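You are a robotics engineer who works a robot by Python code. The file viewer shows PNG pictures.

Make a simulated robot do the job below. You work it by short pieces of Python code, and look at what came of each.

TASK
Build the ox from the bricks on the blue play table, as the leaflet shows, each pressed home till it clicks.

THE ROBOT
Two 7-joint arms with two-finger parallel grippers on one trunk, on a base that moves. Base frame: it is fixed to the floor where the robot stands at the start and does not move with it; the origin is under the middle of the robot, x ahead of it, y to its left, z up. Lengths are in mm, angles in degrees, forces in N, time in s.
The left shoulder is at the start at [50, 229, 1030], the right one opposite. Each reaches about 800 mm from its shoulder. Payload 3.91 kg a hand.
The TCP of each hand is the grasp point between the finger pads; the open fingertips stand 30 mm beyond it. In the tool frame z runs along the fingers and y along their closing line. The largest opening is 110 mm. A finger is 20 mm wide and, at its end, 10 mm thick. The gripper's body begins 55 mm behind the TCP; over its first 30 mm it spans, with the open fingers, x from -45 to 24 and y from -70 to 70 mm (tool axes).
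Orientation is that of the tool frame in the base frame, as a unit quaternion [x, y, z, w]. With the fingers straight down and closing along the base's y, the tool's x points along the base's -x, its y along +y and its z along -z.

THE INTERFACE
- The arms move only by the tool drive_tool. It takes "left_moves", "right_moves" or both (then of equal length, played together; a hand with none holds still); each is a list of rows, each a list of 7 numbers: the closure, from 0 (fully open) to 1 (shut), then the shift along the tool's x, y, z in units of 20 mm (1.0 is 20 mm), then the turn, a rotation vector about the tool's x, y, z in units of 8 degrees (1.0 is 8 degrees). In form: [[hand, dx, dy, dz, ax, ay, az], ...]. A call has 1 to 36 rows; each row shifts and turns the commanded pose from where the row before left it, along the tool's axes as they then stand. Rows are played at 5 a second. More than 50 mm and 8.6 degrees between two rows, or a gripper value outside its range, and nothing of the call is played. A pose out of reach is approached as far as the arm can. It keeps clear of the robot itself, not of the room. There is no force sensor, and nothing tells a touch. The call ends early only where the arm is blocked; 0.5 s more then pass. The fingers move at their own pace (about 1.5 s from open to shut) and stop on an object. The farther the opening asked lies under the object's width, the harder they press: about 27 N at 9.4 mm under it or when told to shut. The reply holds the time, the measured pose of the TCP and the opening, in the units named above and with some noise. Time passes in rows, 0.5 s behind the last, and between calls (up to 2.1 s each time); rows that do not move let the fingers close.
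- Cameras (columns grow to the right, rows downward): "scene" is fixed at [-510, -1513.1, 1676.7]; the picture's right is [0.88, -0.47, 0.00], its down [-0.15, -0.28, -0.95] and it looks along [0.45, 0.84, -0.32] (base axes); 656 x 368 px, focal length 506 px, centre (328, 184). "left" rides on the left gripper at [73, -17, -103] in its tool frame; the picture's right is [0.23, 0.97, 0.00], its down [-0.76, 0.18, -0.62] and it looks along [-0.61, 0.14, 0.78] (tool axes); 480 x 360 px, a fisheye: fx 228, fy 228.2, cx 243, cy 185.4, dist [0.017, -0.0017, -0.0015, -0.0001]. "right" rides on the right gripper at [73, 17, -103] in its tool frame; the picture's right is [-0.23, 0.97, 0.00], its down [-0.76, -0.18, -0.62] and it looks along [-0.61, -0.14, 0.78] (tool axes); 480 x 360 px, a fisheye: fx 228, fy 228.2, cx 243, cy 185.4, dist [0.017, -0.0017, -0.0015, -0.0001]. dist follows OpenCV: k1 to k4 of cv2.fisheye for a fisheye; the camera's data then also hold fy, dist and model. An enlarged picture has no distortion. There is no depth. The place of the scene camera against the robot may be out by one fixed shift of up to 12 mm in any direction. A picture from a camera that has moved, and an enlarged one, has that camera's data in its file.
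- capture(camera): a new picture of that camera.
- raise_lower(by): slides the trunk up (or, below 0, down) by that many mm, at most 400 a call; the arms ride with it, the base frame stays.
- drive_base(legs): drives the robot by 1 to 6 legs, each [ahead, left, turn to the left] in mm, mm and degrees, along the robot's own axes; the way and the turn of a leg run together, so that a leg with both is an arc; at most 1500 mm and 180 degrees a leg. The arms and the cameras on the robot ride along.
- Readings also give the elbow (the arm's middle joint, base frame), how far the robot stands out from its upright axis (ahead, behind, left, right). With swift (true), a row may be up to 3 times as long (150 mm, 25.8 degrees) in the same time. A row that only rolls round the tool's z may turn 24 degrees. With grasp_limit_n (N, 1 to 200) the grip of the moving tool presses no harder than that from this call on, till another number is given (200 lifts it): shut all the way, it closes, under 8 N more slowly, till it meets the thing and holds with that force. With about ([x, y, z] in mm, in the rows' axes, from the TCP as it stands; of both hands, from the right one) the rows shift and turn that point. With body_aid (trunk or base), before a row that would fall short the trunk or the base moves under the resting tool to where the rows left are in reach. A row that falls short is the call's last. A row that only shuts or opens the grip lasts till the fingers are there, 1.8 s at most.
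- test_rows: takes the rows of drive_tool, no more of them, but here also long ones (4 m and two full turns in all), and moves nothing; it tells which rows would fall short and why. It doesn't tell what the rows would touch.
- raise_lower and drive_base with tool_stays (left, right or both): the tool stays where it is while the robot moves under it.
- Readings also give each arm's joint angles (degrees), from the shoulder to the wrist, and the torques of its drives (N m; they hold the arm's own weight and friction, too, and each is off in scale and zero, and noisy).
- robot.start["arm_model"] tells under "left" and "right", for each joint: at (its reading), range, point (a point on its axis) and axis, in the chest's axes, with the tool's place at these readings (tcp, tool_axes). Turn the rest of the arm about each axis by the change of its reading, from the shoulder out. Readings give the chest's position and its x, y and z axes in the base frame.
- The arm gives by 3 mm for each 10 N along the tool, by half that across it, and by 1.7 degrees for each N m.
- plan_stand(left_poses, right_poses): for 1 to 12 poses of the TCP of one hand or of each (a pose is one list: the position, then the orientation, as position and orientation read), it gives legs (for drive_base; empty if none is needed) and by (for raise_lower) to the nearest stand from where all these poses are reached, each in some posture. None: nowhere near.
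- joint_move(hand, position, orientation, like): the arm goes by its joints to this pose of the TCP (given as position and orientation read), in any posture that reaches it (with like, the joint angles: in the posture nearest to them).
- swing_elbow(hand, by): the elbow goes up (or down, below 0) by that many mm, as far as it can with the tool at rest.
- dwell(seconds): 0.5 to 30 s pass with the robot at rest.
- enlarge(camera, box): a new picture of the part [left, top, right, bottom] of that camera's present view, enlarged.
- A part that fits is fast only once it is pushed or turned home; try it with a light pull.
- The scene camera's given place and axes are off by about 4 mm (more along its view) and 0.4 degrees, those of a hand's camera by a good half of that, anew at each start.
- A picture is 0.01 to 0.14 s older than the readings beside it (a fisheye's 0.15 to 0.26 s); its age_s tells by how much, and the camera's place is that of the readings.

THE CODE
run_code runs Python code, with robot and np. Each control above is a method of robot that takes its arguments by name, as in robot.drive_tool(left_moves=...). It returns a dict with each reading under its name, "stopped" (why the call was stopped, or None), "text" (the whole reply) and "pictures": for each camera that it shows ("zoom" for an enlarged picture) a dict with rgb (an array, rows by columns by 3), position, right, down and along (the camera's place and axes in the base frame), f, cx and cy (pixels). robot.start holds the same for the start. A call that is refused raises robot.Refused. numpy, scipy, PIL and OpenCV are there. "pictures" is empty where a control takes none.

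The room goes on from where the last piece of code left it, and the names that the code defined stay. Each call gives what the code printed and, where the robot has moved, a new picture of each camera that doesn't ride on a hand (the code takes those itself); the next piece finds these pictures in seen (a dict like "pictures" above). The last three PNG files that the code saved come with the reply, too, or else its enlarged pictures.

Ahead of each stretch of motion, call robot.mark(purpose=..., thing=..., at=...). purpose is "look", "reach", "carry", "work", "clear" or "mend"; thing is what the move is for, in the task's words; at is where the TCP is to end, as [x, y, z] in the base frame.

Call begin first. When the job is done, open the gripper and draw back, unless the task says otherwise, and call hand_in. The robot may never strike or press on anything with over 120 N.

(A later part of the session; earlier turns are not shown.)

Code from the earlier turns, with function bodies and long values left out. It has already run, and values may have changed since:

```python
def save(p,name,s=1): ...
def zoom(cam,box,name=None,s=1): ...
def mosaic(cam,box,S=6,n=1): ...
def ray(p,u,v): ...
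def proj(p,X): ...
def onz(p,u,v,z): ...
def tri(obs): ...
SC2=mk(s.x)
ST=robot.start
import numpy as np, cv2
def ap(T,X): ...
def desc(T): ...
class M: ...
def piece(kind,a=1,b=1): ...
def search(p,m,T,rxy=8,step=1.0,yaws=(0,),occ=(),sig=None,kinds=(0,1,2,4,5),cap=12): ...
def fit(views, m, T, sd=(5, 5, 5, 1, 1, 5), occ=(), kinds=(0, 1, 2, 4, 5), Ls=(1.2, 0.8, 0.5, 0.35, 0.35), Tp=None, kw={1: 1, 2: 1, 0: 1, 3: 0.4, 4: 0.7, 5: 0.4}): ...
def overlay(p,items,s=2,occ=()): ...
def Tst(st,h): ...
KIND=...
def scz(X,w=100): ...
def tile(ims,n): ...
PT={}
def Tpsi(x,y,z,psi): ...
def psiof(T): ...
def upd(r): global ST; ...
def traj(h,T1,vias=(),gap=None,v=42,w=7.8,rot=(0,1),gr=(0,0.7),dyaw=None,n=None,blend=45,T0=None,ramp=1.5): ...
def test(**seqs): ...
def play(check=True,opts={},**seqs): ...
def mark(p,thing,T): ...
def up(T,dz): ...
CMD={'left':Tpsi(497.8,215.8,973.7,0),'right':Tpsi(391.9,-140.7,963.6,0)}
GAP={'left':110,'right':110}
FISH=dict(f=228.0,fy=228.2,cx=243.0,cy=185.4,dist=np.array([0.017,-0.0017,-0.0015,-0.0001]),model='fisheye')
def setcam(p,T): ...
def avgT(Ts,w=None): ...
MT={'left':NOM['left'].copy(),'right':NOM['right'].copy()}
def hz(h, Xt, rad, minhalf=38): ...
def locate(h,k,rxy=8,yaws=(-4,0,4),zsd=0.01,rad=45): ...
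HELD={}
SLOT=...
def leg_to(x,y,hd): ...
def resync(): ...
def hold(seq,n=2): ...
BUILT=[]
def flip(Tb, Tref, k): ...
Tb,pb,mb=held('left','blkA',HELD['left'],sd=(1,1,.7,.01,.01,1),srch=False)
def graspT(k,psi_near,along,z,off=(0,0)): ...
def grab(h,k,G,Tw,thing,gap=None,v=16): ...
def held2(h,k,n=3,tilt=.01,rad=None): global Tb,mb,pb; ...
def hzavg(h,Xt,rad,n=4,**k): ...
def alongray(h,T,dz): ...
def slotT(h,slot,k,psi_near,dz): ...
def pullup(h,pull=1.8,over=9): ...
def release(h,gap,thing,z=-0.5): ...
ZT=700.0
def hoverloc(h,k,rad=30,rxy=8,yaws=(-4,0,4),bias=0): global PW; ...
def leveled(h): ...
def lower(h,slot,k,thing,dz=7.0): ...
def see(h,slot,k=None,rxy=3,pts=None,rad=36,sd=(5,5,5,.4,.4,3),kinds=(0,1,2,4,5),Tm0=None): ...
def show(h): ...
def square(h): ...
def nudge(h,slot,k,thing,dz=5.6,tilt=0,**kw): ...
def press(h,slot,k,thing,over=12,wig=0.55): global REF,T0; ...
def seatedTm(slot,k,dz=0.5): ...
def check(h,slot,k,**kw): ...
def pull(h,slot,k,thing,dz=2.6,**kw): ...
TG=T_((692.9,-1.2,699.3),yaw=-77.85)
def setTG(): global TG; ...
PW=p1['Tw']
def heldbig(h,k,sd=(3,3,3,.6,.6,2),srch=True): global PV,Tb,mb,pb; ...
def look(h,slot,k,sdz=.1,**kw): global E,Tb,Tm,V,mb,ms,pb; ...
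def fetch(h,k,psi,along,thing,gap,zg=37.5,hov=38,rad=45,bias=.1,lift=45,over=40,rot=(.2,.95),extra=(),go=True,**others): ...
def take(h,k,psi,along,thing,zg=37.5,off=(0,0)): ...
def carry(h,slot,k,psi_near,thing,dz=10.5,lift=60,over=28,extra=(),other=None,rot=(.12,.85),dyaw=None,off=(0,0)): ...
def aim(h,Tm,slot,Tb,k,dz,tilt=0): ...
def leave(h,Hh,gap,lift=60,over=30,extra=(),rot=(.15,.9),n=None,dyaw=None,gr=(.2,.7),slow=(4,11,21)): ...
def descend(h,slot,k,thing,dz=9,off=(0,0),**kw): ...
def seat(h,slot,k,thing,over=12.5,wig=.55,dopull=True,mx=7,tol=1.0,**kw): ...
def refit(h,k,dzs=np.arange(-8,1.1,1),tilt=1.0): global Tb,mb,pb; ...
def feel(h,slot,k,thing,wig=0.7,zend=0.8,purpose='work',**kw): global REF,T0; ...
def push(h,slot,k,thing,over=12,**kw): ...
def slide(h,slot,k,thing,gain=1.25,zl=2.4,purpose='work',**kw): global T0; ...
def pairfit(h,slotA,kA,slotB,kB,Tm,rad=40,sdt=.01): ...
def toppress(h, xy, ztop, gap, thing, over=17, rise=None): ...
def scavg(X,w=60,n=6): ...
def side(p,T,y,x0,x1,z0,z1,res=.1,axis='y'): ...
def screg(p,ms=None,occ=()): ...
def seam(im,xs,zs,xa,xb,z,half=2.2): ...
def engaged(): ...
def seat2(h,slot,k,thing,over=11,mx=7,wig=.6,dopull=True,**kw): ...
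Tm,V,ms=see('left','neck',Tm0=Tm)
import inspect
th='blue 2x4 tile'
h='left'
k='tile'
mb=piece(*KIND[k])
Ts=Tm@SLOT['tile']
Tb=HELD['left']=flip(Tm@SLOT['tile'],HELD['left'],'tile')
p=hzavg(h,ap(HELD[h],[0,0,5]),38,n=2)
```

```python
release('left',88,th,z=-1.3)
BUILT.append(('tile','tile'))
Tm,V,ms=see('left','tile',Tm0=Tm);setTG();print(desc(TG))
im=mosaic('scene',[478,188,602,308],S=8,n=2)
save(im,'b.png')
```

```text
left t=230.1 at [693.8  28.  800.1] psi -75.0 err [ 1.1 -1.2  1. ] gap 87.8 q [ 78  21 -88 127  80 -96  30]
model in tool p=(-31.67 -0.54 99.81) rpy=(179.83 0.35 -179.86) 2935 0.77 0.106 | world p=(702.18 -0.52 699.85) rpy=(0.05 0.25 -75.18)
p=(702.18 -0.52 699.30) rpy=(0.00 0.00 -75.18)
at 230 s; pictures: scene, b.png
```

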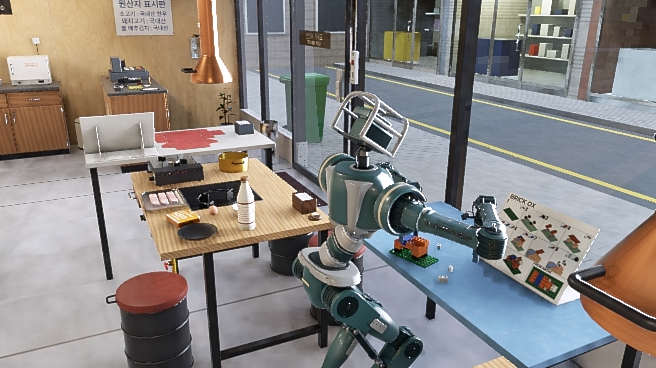

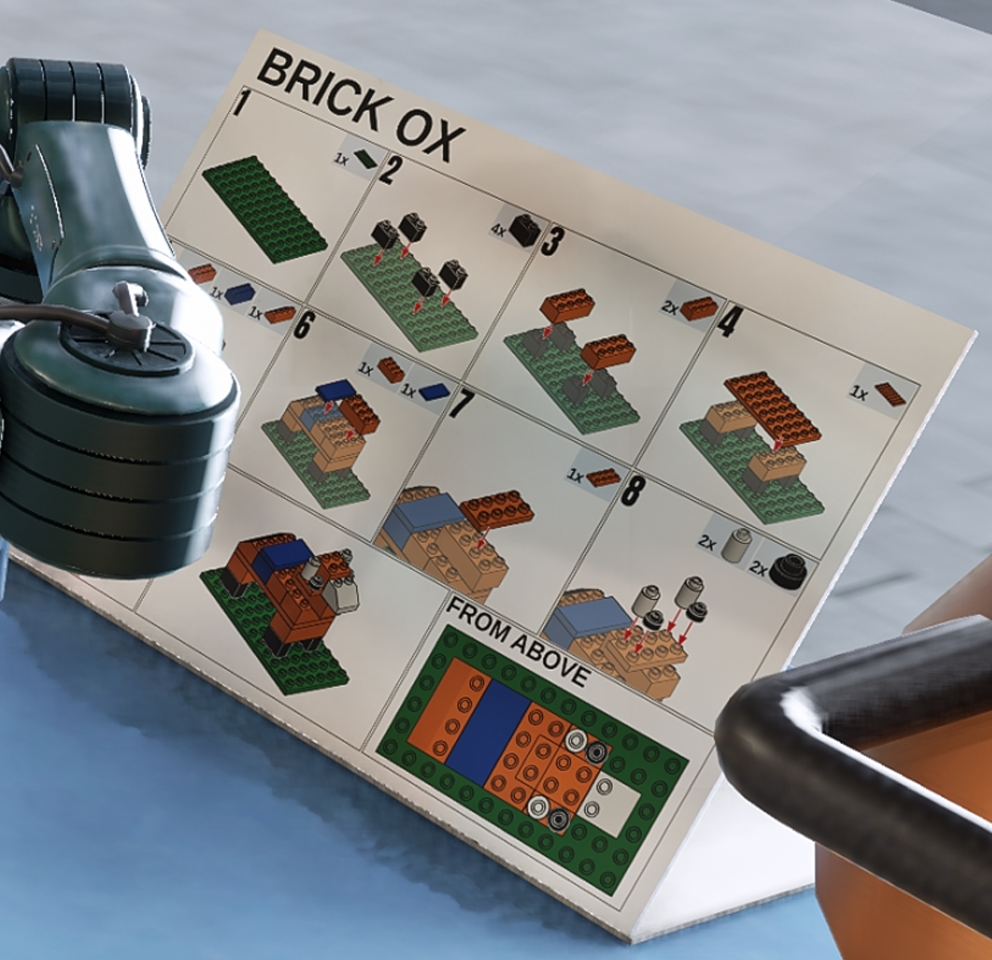

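```python
im=mosaic('scene',[400,185,520,275],S=8,n=1);save(im,'a.png')
p=robot.capture(camera='right')['pictures']['right'];save(p,'b.png',2)
p=robot.capture(camera='left')['pictures']['left'];save(p,'c.png',2)
print({k:v for k,v in ST.items() if k not in('text','pictures')})
```

```text
{'stopped': None, 'time': 230.1, 'left_position': [693.8, 28.0, 800.1], 'left_orientation': [0.609, 0.794, 0.005, -0.004], 'left_finger_gap': 87.8, 'left_joint angles': [77.8, 20.9, -88.0, 127.0, 79.5, -95.5, 30.4], 'left_joint torques': [7.49, -0.11, 5.47, 0.69, 0.05, -0.04, -0.01], 'left_elbow': [755.3, 321.9, 968.9], 'right_position': [778.0, -290.7, 830.3], 'right_orientation': [0.576, 0.818, -0.001, -0.003], 'right_finger_gap': 50.1, 'right_joint angles': [76.9, 71.2, -77.0, 124.4, -92.9, 93.0, -57.1], 'right_joint torques': [9.82, 1.55, 8.8, 0.68, 0.06, 0.09, -0.02], 'right_elbow': [582.2, -518.3, 1009.1], "left joints allow a turn about the tool's z of": [200.0, -140.0], 'trunk travel left (down, up)': [-251.0, 252.0], 'robot x, y, heading': [412.7, 0.1, 0.1], 'stands out': [424.0, 295.0, 377.0, 581.0], 'chest position': [413.2, -2.2, 1029.9], 'chest axes': [[1.0, 0.0004, 0.0], [-0.0004, 1.0, 0.0], [0.0, 0.0, 1.0]]}
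at 230 s; pictures: a.png, b.png, c.png
```

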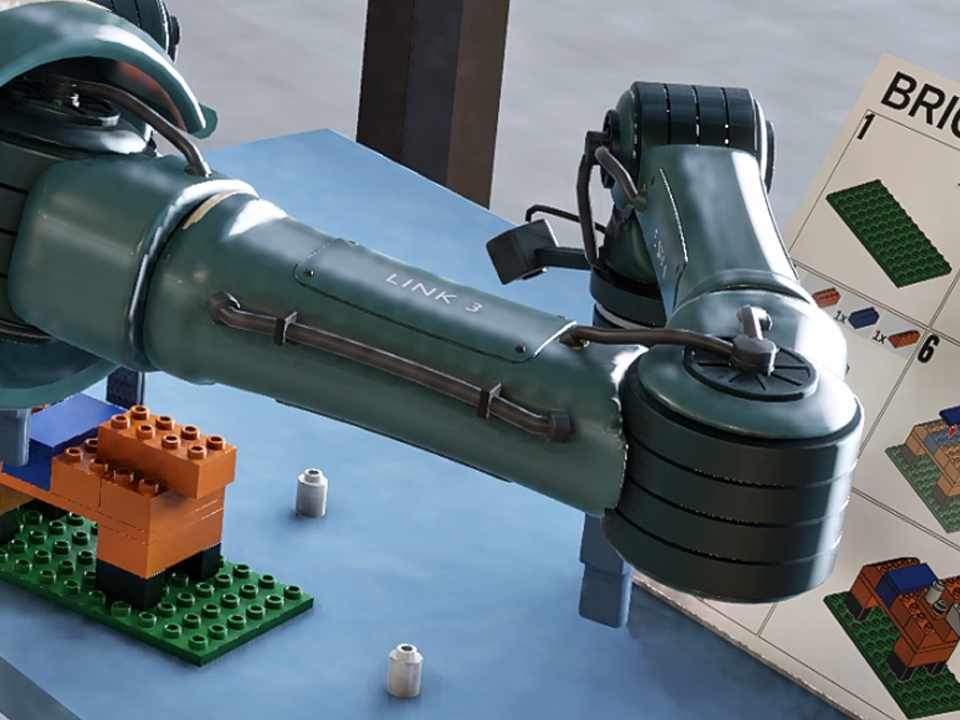

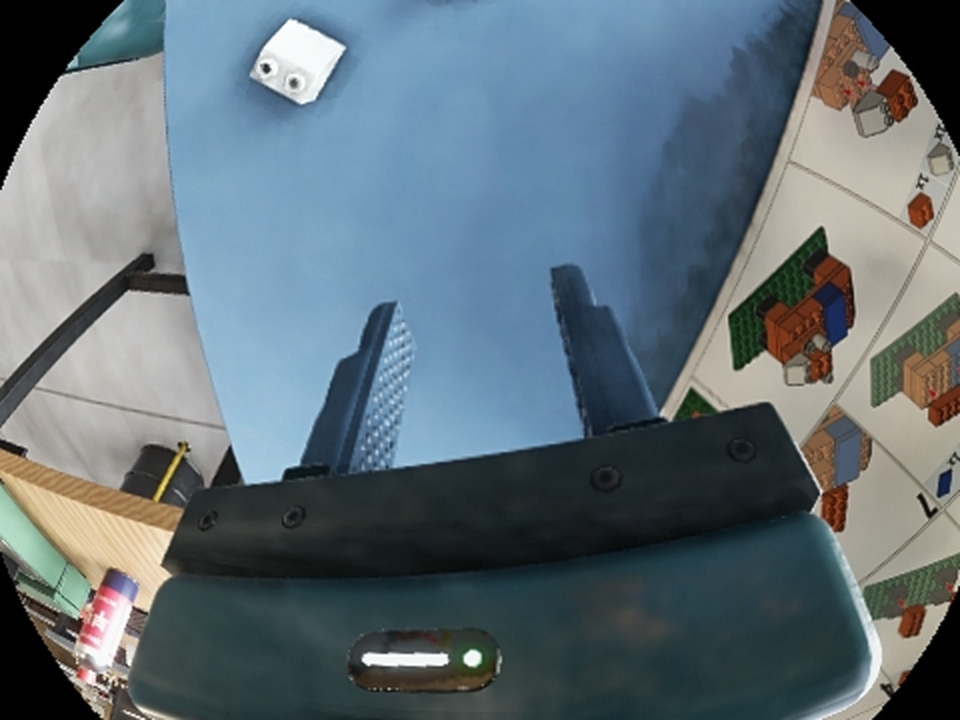

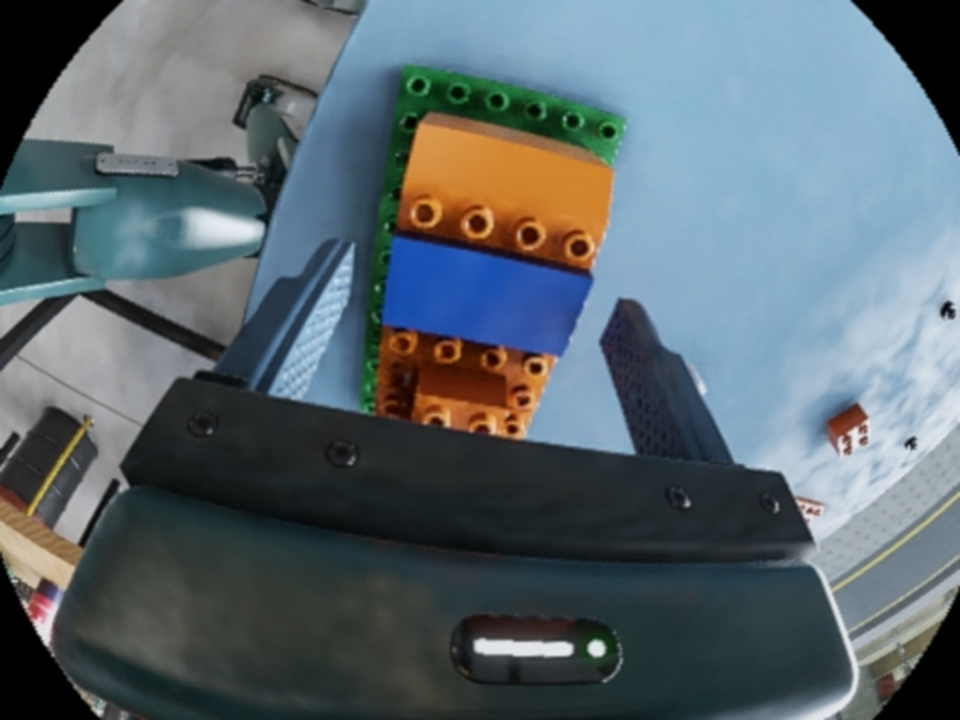

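```python
Hh=Tpsi(775,140,875,-58);mark('clear',th,Hh)
c=CMD['left'][:3,3]
pre=[(up(CMD['left'],z),GAP['left']) for z in (4,11,21)]
s=pre+traj('left',Hh,vias=[c+[0,0,62]],rot=(.3,1),blend=30,T0=pre[-1][0])
play(left=s)
th='orange 2x4 plate'
lg=leg_to(425,40,-30);print(lg)
robot.mark(purpose='reach',thing=th,at=[1092,-59,731])
r=robot.drive_base(legs=[lg]);upd(r);print(r['stopped'],r['robot x, y, heading'],r['stands out'])
resync();show('left');show('right')
```

```text
left t=232.4 at [775.4 140.4 875.9] psi -58.0 err [0.4 0.4 0.9] gap 87.8 q [  84   43  -76  123   92 -100   22]
[-0.1383871109769827, 41.88938826251245, -30.022918310582924]
None [429.3, 38.7, -29.8] [424.0, 295.0, 490.0, 581.0]
left t=234.3 at [808.9 -18.6 876.6] psi -88.0 err [0. 0. 0.] gap 87.8 q [  84   43  -76  123   92 -100   22]
right t=234.3 at [ 595.1 -392.5  831. ] psi -100.1 err [0. 0. 0.] gap 50.1 q [ 77  71 -77 124 -93  93 -57]
at 234 s; pictures: scene
```

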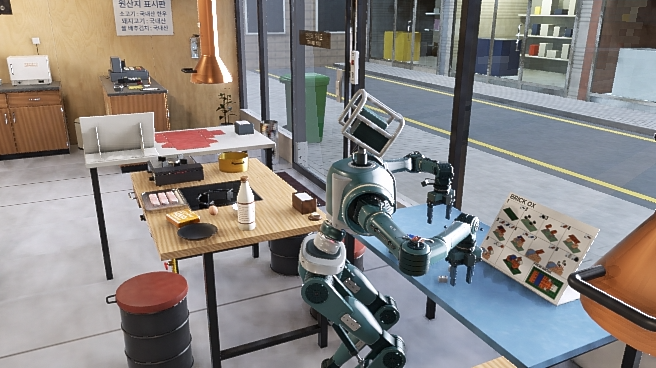

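```python
im=mosaic('scene',[400,150,530,290],S=7,n=1);save(im,'a.png')
p=robot.capture(camera='left')['pictures']['left'];save(p,'b.png',2)
pl=p
print({k:v for k,v in p.items() if k!='rgb'})
f=setcam(FISH,Tst(ST,'left')@MT['left'])
for X in [(942,-117,700),(1092,-126,965),(1092,-59,705),(1153,67,705),(1021,169,705),(1022,39,715)]: print(X,proj(f,np.array(X,float))[0]*2,(proj(SC2,np.array(X,float))[0]-[400,150])*7)
```

```text
{'position': array([788.4,  52.8, 979.2]), 'right': array([0.96, 0.26, 0.  ]), 'down': array([ 0.21, -0.76,  0.62]), 'along': array([ 0.16, -0.6 , -0.79]), 'f': 228.0, 'cx': 243.0, 'cy': 185.4, 'fy': 228.2, 'dist': array([ 0.02, -0.  , -0.  , -0.  ]), 'model': 'fisheye', 'age_s': 0.178}
(942, -117, 700) [616.01 351.63] [529.8  739.76]
(1092, -126, 965) [880.66 670.34] [773.34 291.29]
(1092, -59, 705) [791.36 340.84] [643.36 645.37]
(1153, 67, 705) [902.46 242.26] [571.68 555.44]
(1021, 169, 705) [861.23  54.24] [317.9 538.1]
(1022, 39, 715) [802.01 215.39] [453.32 595.25]
at 234 s; pictures: a.png, b.png
```

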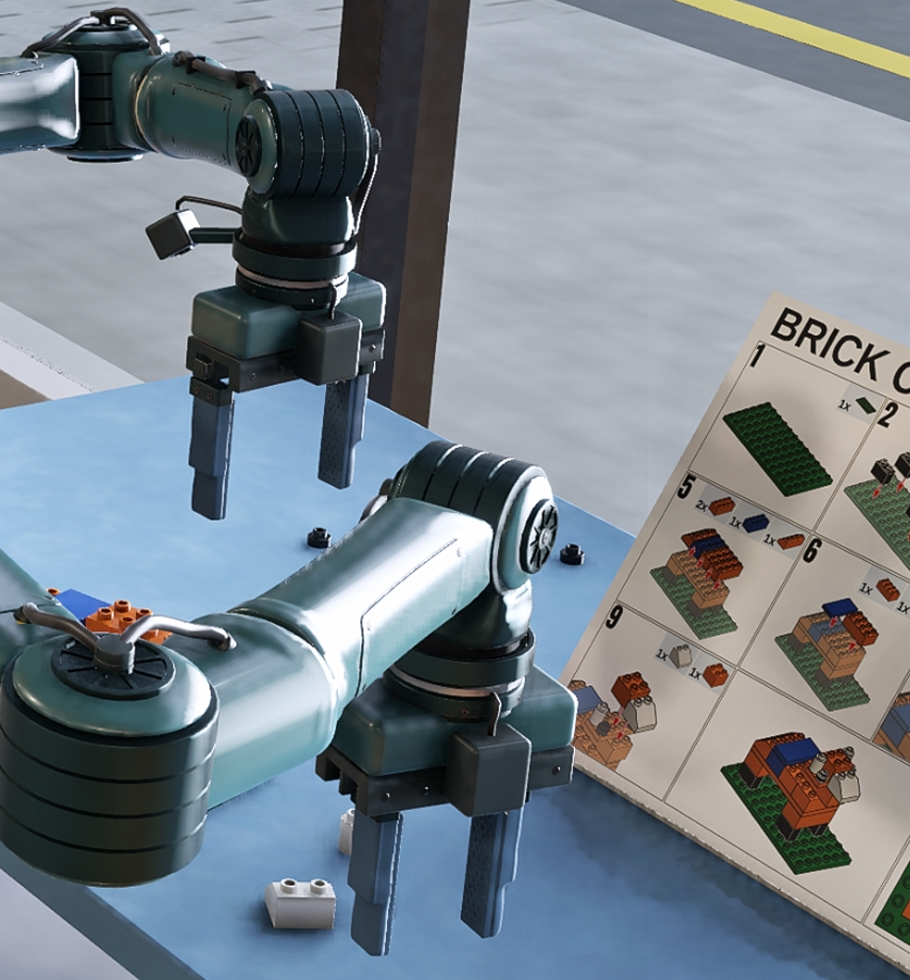

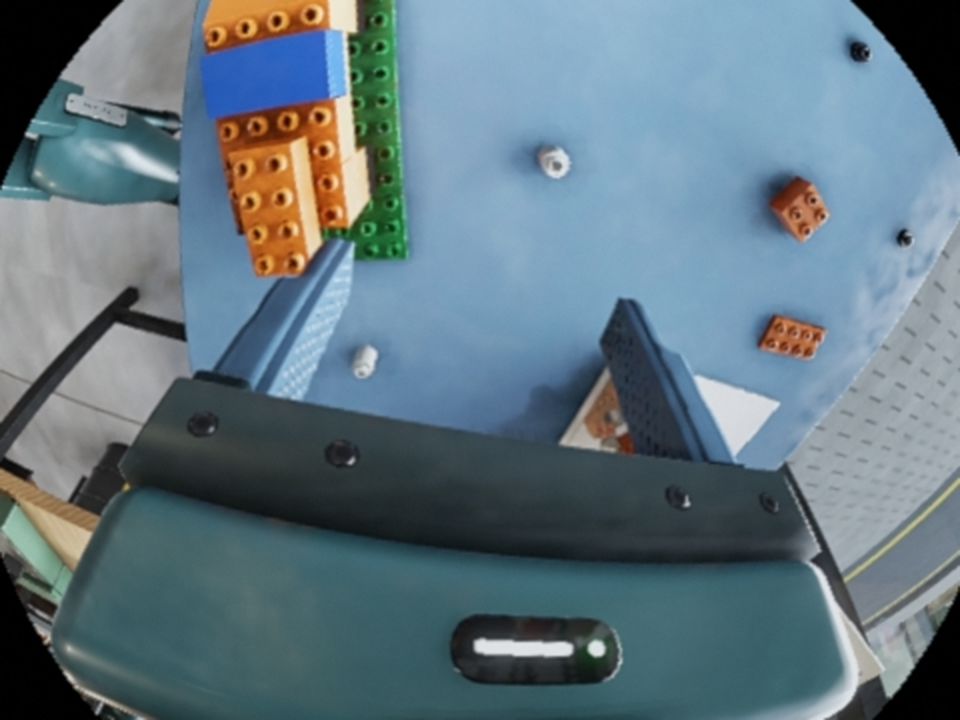

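```python
z1=zoom('left',[410,300,470,360]);z2=zoom('left',[270,160,340,230]);z3=zoom('left',[345,145,425,225])
save(tile([z1['rgb'],z2['rgb'],z3['rgb']],3),'a.png')
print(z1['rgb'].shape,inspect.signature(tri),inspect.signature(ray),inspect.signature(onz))
sc=scz(np.array([1092,-126,965.]),40);save(sc,'b.png');print(sc['rgb'].shape,proj(sc,np.array([1092,-126,965.])))
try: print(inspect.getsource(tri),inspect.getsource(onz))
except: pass
```

```text
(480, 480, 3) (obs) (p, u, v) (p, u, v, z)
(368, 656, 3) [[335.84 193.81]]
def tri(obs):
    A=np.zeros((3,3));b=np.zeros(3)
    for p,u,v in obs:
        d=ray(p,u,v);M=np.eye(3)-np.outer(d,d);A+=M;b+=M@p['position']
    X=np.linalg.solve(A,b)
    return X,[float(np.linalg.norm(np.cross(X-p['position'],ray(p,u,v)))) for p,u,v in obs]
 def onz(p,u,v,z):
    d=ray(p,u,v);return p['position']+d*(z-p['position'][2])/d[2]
at 234 s; pictures: a.png, b.png
```

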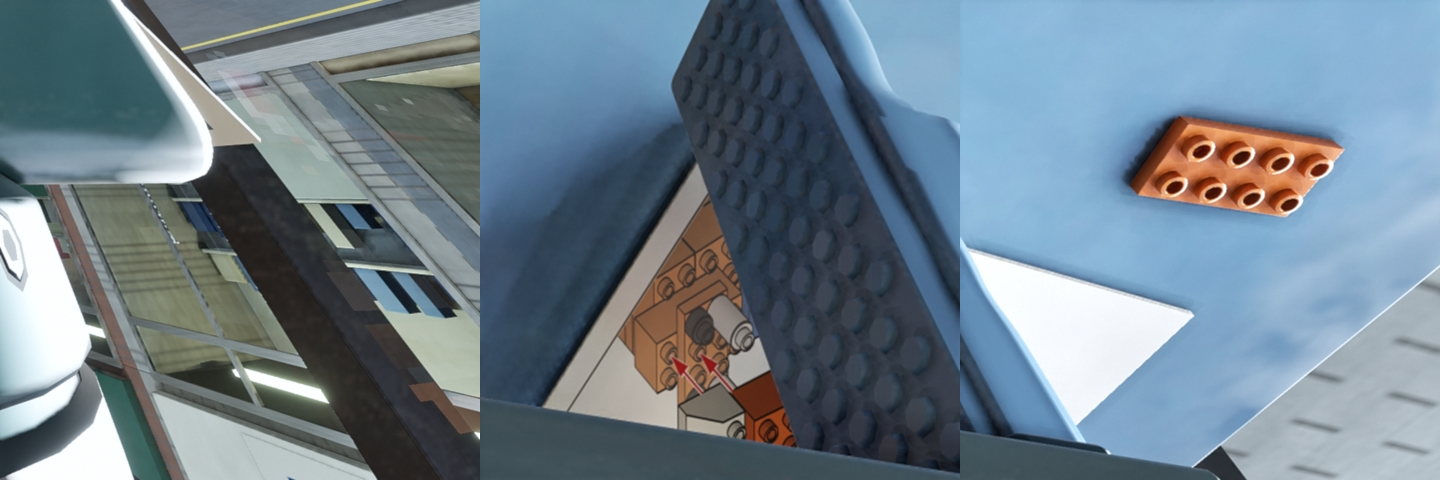

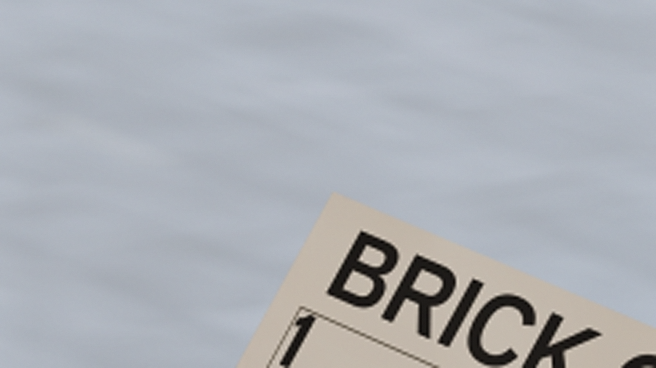

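```python
print(tri([(z1,259,141),(sc,335,193)]))
print(onz(z3,1193-960,313,702),onz(z3,972-960,250,702),onz(z2,697-480,163,702),onz(z2,543-480,403,702))
T,p,m=locate('left','p24',rxy=8,rad=50)
for k in('eyeA','eyeB','or22','hornA','hornB'):
    try:
        T_k,_,_=locate('left',k,rxy=8,rad=40)
    except Exception as e: print(k,e)
print(ZT)
G=graspT('p24',-85,True,ZT+31.3,off=(-5,0));print(desc(G),psiof(G))
s=traj('left',up(G,36),vias=[[1060,10,800]],gap=80)+[(G,80)]
print(test(left=s))
```

```text
(array([1093.7 , -124.42,  963.46]), [1.0306092963196565, 1.0306092963196762])
[1125.92 -121.4   702.  ] [1015.21 -115.62  702.  ] [ 936.68 -128.93  702.  ] [ 931.05 -219.99  702.  ]
left p24 p=(1091.64 -56.59 700.00) rpy=(-0.00 -0.00 5.36) 0.62 0.88 0.138
left eyeA p=(1019.47 169.71 700.00) rpy=(-0.00 0.00 0.00) 0.54 0.49 0.341
left eyeB p=(1153.17 70.42 700.00) rpy=(0.00 0.00 0.00) 0.54 0.55 0.279
left or22 p=(1020.51 41.72 700.00) rpy=(-0.00 -0.00 66.22) 0.59 0.95 0.13
left hornA p=(843.58 7.52 700.00) rpy=(-0.00 -0.00 -0.00) 0.6 0.88 0.074
left hornB p=(755.09 -168.96 700.00) rpy=(0.00 0.00 -0.00) 0.59 0.71 0.092
700.0
p=(1091.58 -53.96 731.30) rpy=(-180.00 0.00 95.51) -84.49088947201432
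every row is in reach
at 234 s; pictures: scene, 1035_zoom.png, 1036_zoom.png, 1037_zoom.png
```

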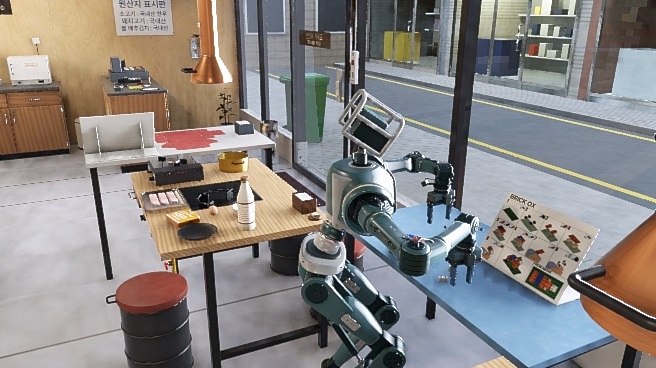

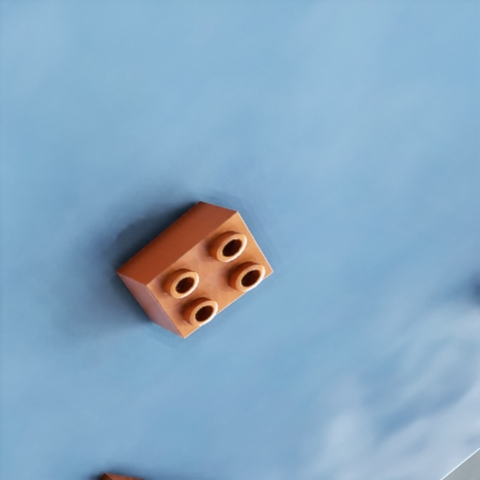

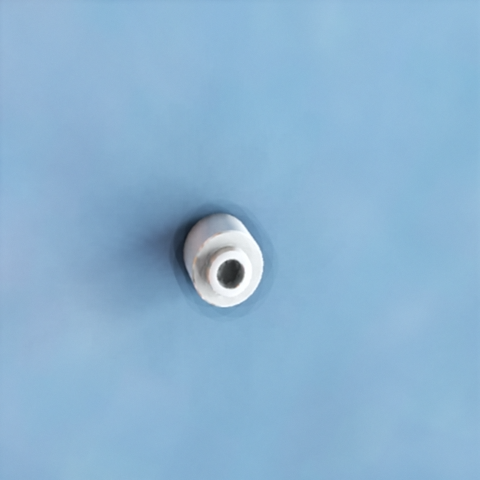

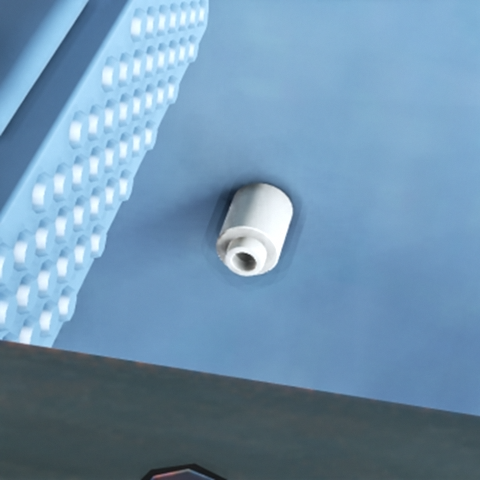

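```python
PT['p24']=T if abs(T[0,3]-1091)<5 else PT['p24']
for k,xy in (('eyeA',(1019.5,169.7)),('eyeB',(1153.2,70.4)),('or22',(1020.5,41.7)),('hornA',(843.6,7.5)),('hornB',(755,-170))): PT[k][:2,3]=xy
G=graspT('p24',-85,True,ZT+31.3,off=(-4,0));mark('reach',th,G)
s=traj('left',up(G,30),vias=[[1060,-5,800]],gap=82,v=38)
play(left=hold(s))
hoverloc('left','p24',rad=45,bias=.1)
p=robot.capture(camera='left')['pictures']['left'];save(p,'c.png',2)
save(mosaic('scene',[440,170,540,275],S=8),'a.png')
```

```text
left t=237.2 at [1091.8  -50.9  759.1] psi -84.4 err [ 0.5  1.7 -2.2] gap 82.0 q [ 78  24 -80  44  79 -86 -34]
left p24 p=(1091.37 -56.36 700.00) rpy=(-0.00 -0.00 5.38) 0.56 0.79 0.102
p=(1091.25 -55.94 700.91) rpy=(-0.00 -0.00 5.43) {'n': 456, 'good': 0.81, 'rms': 0.095, 'sd': array([0.05, 0.11, 0.22, 0.01, 0.01, 0.1 ])} moved [-0.4  0.6  0.9]
at 237 s; pictures: scene, b.png, c.png, a.png
```

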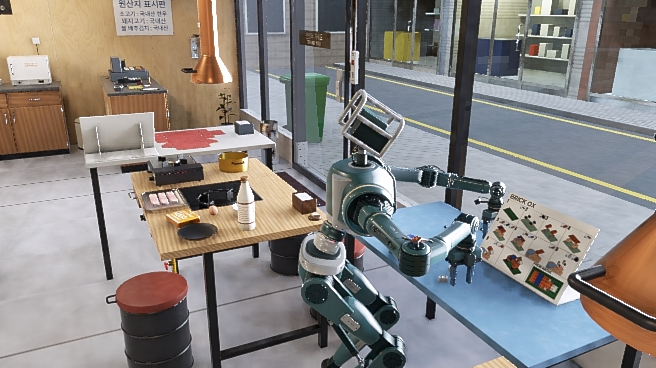

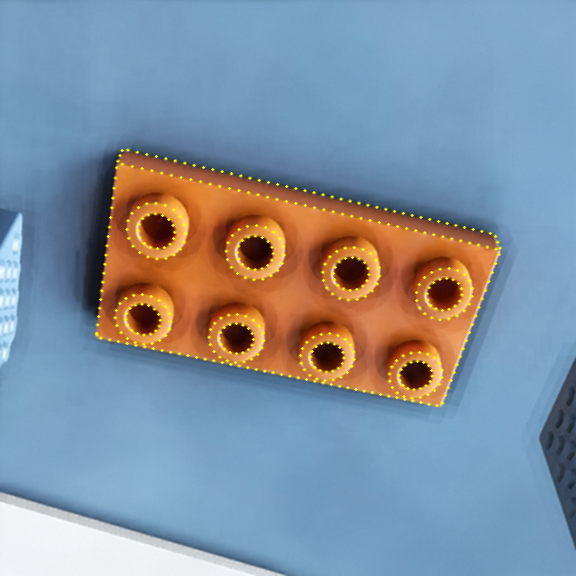

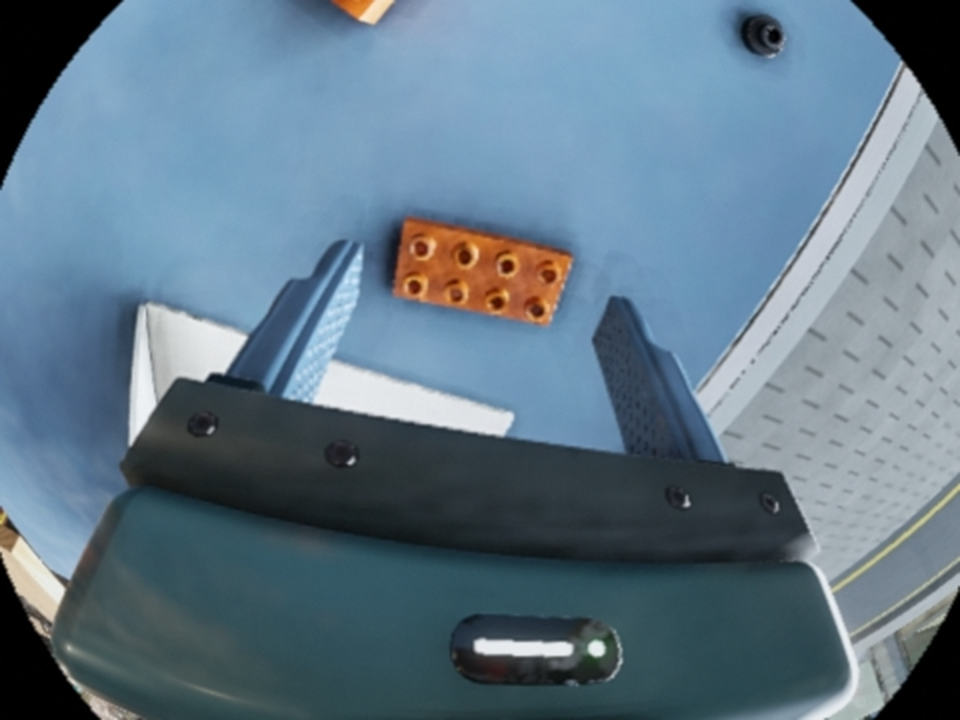

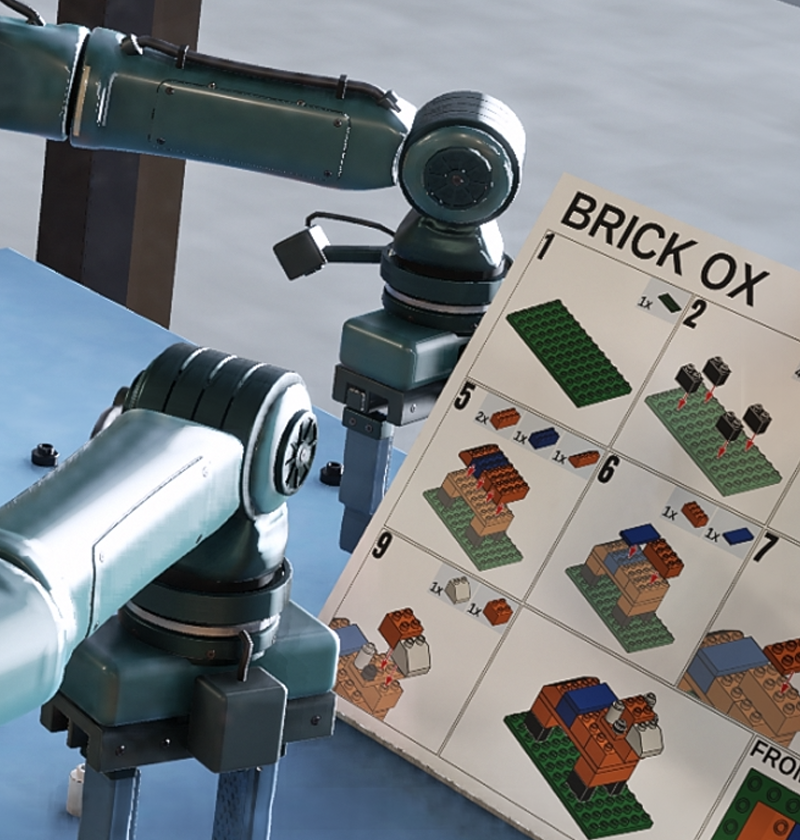

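```python
Te,pe,me=locate('left','eyeB',rxy=6,rad=22);save(np.hstack([pe['rgb'],overlay(pe,[(me,Te)],s=1)]),'b.png')
take('left','p24',-85,True,th,zg=31.2,off=(-2,0))
```

```text
left eyeB p=(1152.43 71.14 700.00) rpy=(0.00 0.00 0.00) 0.46 0.74 0.094
left t=239.5 at [1091.6  -55.1  732.1] psi -84.9 err [ 0.4  0.4 -2. ] gap 63.0 q [ 76  22 -80  41  78 -83 -36]
held (edges) p=(-2.12 -0.09 32.45) rpy=(180.00 0.00 89.81) {'n': 426, 'good': 0.82, 'rms': 0.093, 'sd': array([0.1 , 0.04, 0.17, 0.01, 0.01, 0.08])}
held (studs 8) p=(-2.19 -0.07 32.58) rpy=(180.00 0.00 89.81)
pitch 0.19065481114874866
held (edges) p=(-2.19 -0.12 32.55) rpy=(179.81 -0.00 89.80) {'n': 426, 'good': 0.88, 'rms': 0.089, 'sd': array([0.09, 0.04, 0.17, 0.01, 0.01, 0.08])}
held (studs 8) p=(-2.28 -0.09 32.71) rpy=(179.81 -0.00 89.80)
at 240 s; pictures: scene, b.png, a.png
```

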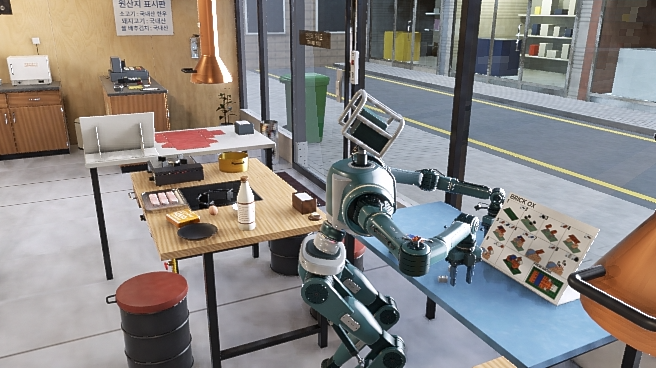

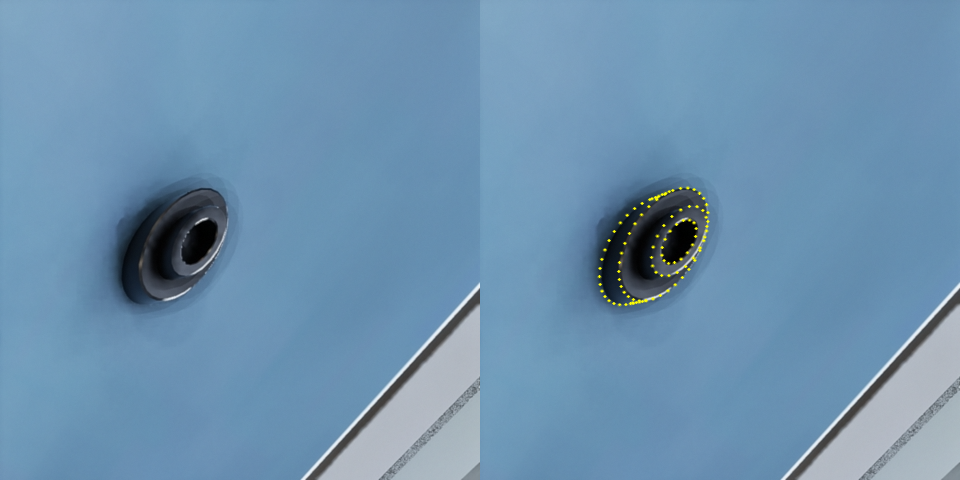

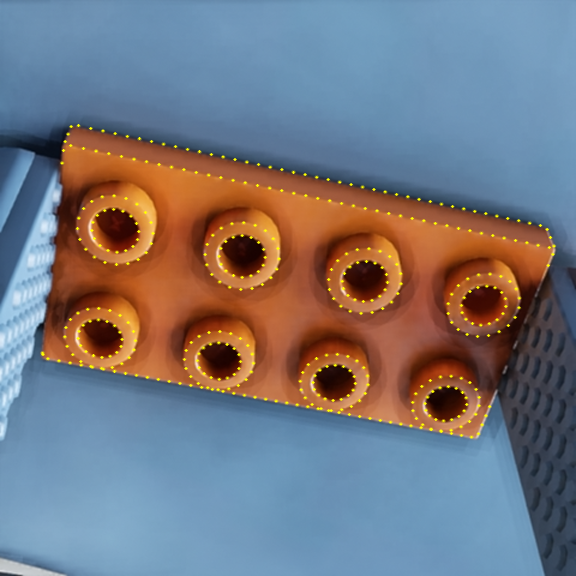

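```python
PT['eyeB'][:2,3]=Te[:2,3]
carry('left','brow','p24',-75,th,dz=9.5,lift=30,over=30,extra=([1040,-15,815],[800,-22,868]))
look('left','brow','p24',rxy=5)
```

```text
left t=242.6 at [708.5 -30.7 830.9] psi -75.5 err [-1.4 -1.3 -0.1] gap 63.0 q [ 78  32 -82 134  84 -98  55]
held p=(-2.35 -0.10 32.65) rpy=(179.81 -0.00 89.83) 0.88 0.085
model in tool p=(29.88 1.08 131.50) rpy=(-179.74 0.24 179.77) 2389 0.84 0.098 | world p=(701.67 -0.01 700.26) rpy=(0.11 0.07 -75.23)
piece vs slot p=(-0.86 -0.64 9.12) rpy=(0.04 0.26 -0.06)
at 243 s; pictures: scene, a.png
```

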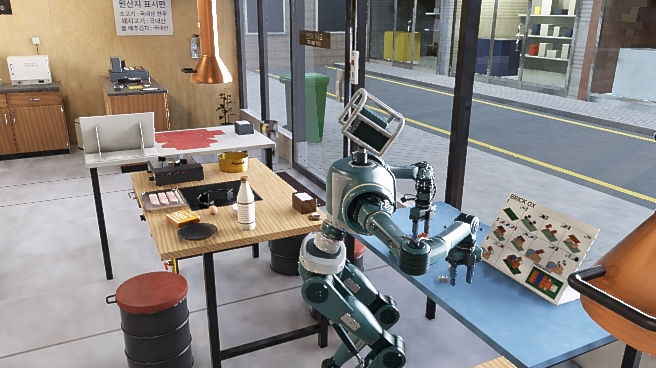

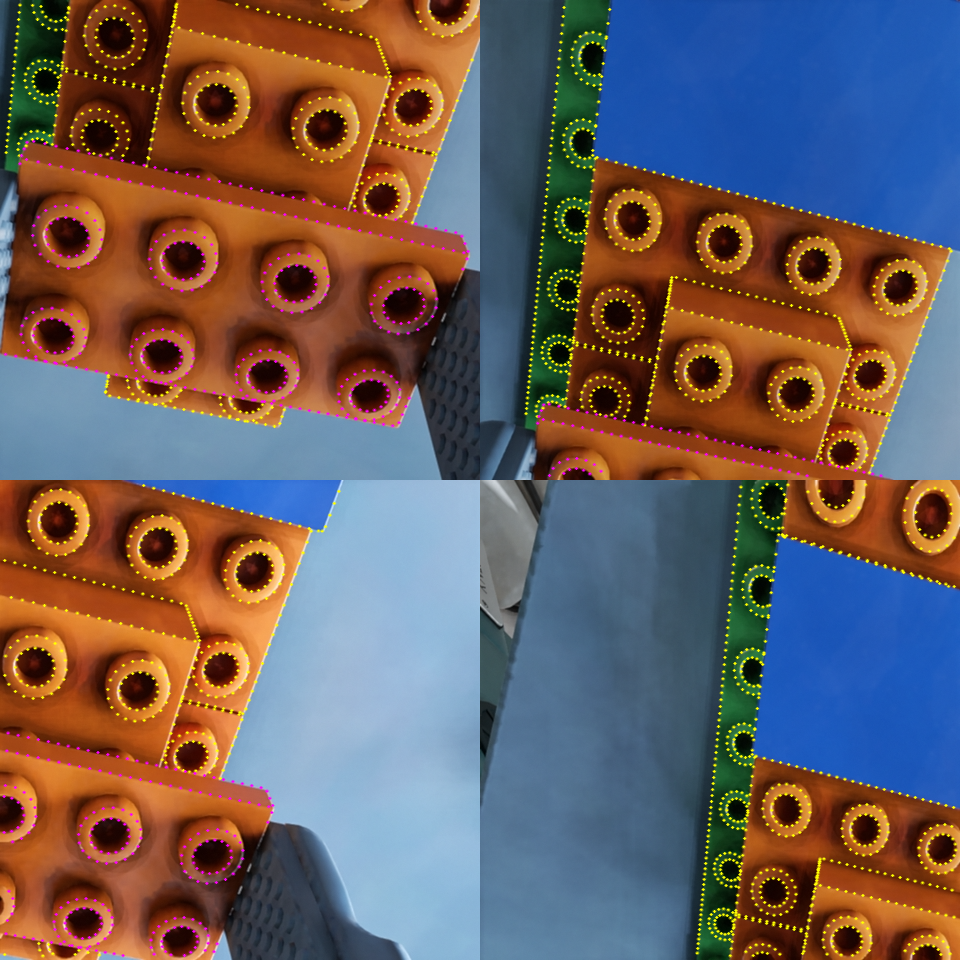

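```python
ok=seat2('left','brow','p24',th,over=10);print(ok)
```

```text
left t=243.4 at [709.3 -29.7 827.9] psi -75.6 err [-1.1 -1.  -0.2] gap 63.0 q [ 78  32 -82 134  83 -98  55]
held p=(-2.35 -0.09 32.64) rpy=(179.81 -0.00 89.84) 0.88 0.086
model in tool p=(29.17 0.41 128.93) rpy=(-179.80 0.18 179.72) 2308 0.82 0.105 | world p=(702.20 -0.54 699.72) rpy=(0.09 0.08 -75.21)
piece vs slot p=(-0.32 0.18 6.59) rpy=(-0.01 0.20 -0.12)
left t=245.4 at [709.4 -29.8 825.2] psi -75.0 err [-1.3 -1.   2.9] gap 63.0 q [ 77  32 -83 134  82 -98  55]
force [ 0.4  -0.01  3.08]
held p=(-2.39 -0.08 32.71) rpy=(179.81 -0.00 89.84) 0.89 0.084
model in tool p=(29.79 -0.44 125.09) rpy=(179.87 -0.00 179.73) 2289 0.83 0.104 | world p=(702.23 -0.38 700.27) rpy=(0.07 0.07 -74.85)
piece vs slot p=(-0.01 -0.17 2.79) rpy=(-0.20 -0.13 -0.11)
left t=246.5 at [709.5 -29.9 820.7] psi -75.1 err [-1.2 -1.1  9.2] gap 62.9 q [ 77  32 -83 134  81 -97  55]
force [-0.58 -0.07 20.38]
refit p=(-2.42 -0.00 32.52) rpy=(179.81 -0.00 89.78) {'n': 426, 'good': 0.91, 'rms': 0.081, 'sd': array([0.1 , 0.04, 0.18, 0.01, 0.01, 0.08])}
held p=(-2.43 -0.05 32.60) rpy=(179.81 -0.00 89.77) 0.91 0.083
model in tool p=(30.25 -0.57 121.66) rpy=(179.82 -0.26 179.72) 2270 0.83 0.102 | world p=(702.15 -0.61 699.38) rpy=(0.02 0.05 -74.86)
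piece vs slot p=(0.08 -0.27 -0.39) rpy=(-0.46 -0.18 -0.05)
left t=247.5 at [710.6 -27.7 823.1] psi -75.0 err [-0.1  1.1 -1.2] gap 62.6 q [ 77  33 -83 134  82 -98  55]
held p=(-2.38 -0.04 31.80) rpy=(179.81 -0.00 89.76) 0.9 0.081
model in tool p=(30.19 -0.47 120.84) rpy=(179.87 -0.16 179.76) 2235 0.84 0.103 | world p=(703.08 1.54 702.34) rpy=(-0.14 0.17 -74.84)
piece vs slot p=(0.09 -0.31 -0.47) rpy=(-0.36 -0.13 0.00)
PULL: hand rose 2.4, model rose 2.9, gap -0.47
True
at 248 s; pictures: scene, a.png
```

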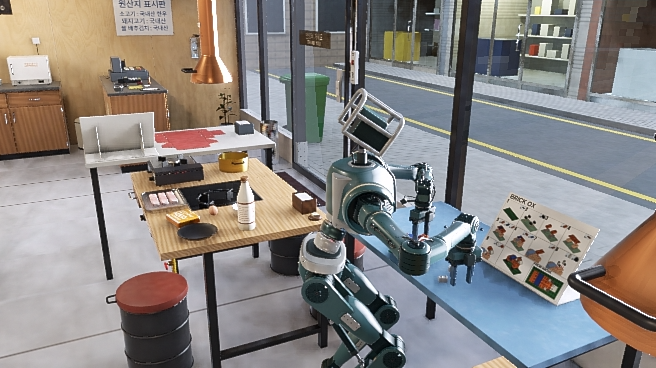

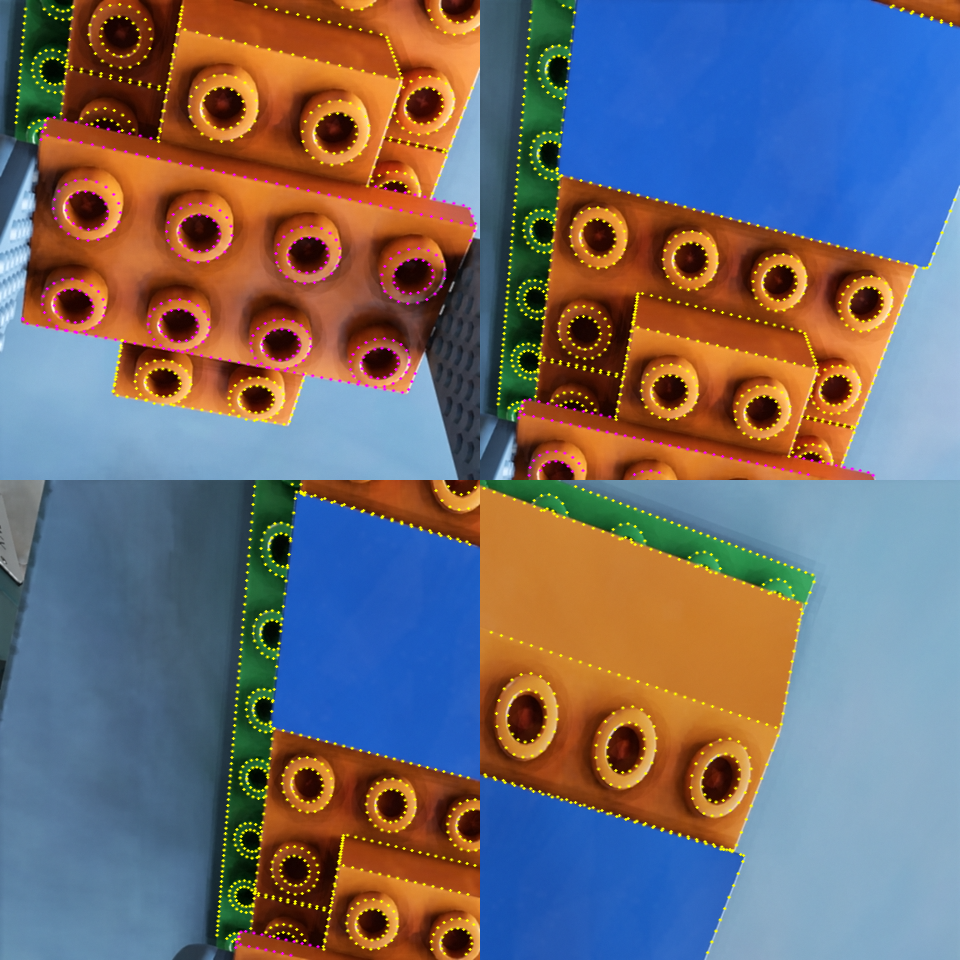

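```python
release('left',88,th,z=0.0)
BUILT.append(('p24','brow'))
Tm,V,ms=see('left','brow',Tm0=Tm);setTG();print(desc(TG))
ZT=699.7
def rloc(h,k,rad=20,rxy=6):
    global PW
    T,p,m=locate(h,k,rxy=rxy,rad=rad);T2,q=fit([p],m,T,sd=(5,5,3,.01,.01,.01));print('free z',desc(T2),q)
    PT[k]=T;PW=p['Tw'];save(np.hstack([p['rgb'],overlay(p,[(m,T)],s=1)]),'b.png');return p,m
th='black round plate (eye)'
G=graspT('eyeA',-55,True,ZT+31.9,off=(5.3,0));mark('reach',th,G)
play(left=hold(leave('left',up(G,26),36,lift=40,over=40,rot=(.2,.95),gr=(.25,.7))))
pe,me=rloc('left','eyeA')
```

```text
left t=248.4 at [711.5 -29.5 821.6] psi -75.0 err [ 0.8 -0.7  0.1] gap 87.6 q [ 77  32 -83 134  82 -98  55]
model in tool p=(29.08 -0.61 122.04) rpy=(179.64 0.25 179.79) 3445 0.85 0.095 | world p=(703.67 -0.41 700.25) rpy=(-0.01 0.07 -74.89)
p=(703.67 -0.41 699.30) rpy=(0.00 0.00 -74.89)
left t=251.9 at [1022.6  165.7  755.4] psi -55.3 err [ 0.1  0.3 -2.2] gap 35.7 q [ 70  68 -80  93  82 -82  -1]
left eyeA p=(1019.18 168.62 699.70) rpy=(-0.00 0.00 0.00) 0.57 0.86 0.084
free z p=(1019.72 168.10 698.01) rpy=(-0.00 0.00 0.00) {'n': 103, 'good': 0.88, 'rms': 0.075, 'sd': array([0.23, 0.21, 0.69, 0.01, 0.01, 0.01])}
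at 252 s; pictures: scene, b.png
```

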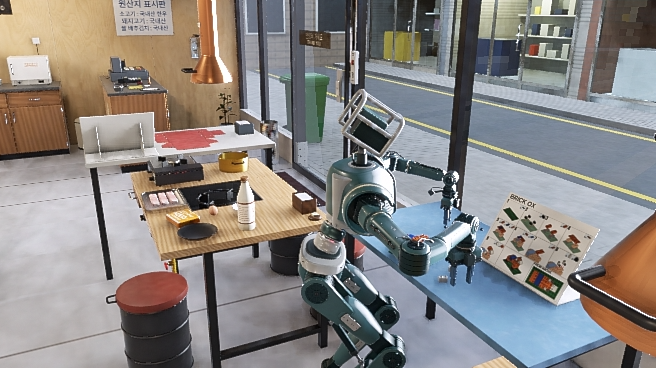

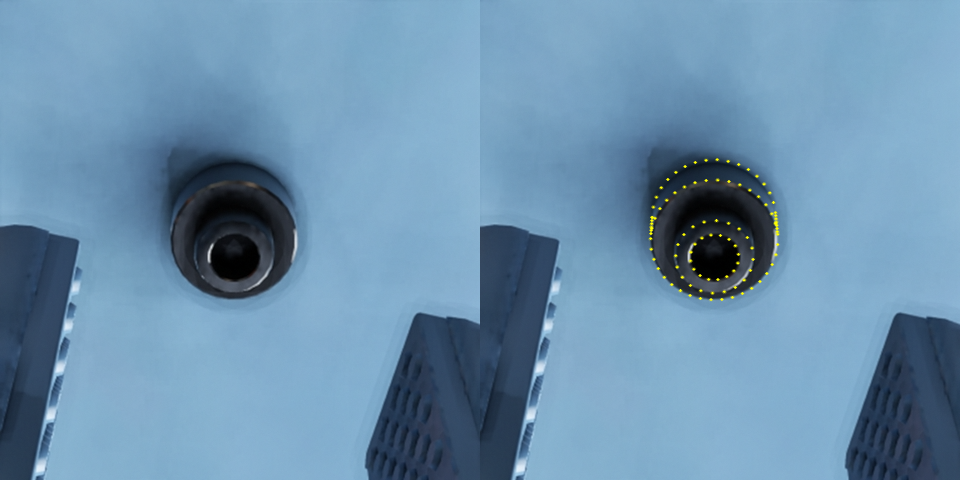

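```python
def rtake(h,k,psi,thing,zg,off=(0,0),zt=None):
    global Tb,pb,mb
    G=graspT(k,psi,True,PT[k][2,3]+zg,off);grab(h,k,G,PW,thing);return rheld(h,k,zt)
def rheld(h,k,zt=None):
    global Tb,pb,mb
    mb=piece(*KIND[k]);T=HELD[h];ps=[hz(h,ap(T,[0,0,mb.H*.8]),16) for _ in range(4)];pb=ps[0]
    pb['rgb']=np.round(np.mean([p['rgb'] for p in ps],0)).astype(np.uint8)
    Tw=avgT([p['Tw'] for p in ps]);z=Tw[2,3]-(zt or ZT);T=T.copy();T[2,3]=z;print('tcp z',Tw[2,3],'tilt',Tw[2,:2]*57.3)
    T,s=search(pb,mb,T,rxy=3,step=.3)
    for it in range(2): T,q=fit([pb],mb,T,sd=(3,3,.01,.01,.01,.01))
    print('held (table z)',desc(T),q)
    T2=T
    for it in range(2): T2,q=fit([pb],mb,T2,sd=(3,3,3,.01,.01,.01))
    print('held (size)',desc(T2),q)
    HELD[h]=Tb=T;save(np.hstack([pb['rgb'],overlay(pb,[(mb,T)],s=1)]),'a.png');return T
rtake('left','eyeA',-55,th,31.7,off=(5.3,0))
```

```text
left t=254.0 at [1022.8  164.5  731.6] psi -54.6 err [ 0.1  0.4 -1. ] gap 14.4 q [ 68  67 -80  91  81 -79  -1]
tcp z 731.8196523044248 tilt [ 0.15 -0.06]
held (table z) p=(5.04 -0.06 32.12) rpy=(-180.00 0.00 0.00) {'n': 70, 'good': 0.86, 'rms': 0.085, 'sd': array([0.05, 0.05, 0.01, 0.01, 0.01, 0.01])}
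held (size) p=(4.65 0.06 32.92) rpy=(-180.00 0.00 0.00) {'n': 70, 'good': 0.81, 'rms': 0.079, 'sd': array([0.33, 0.11, 0.65, 0.01, 0.01, 0.01])}
at 254 s; pictures: scene, a.png
```

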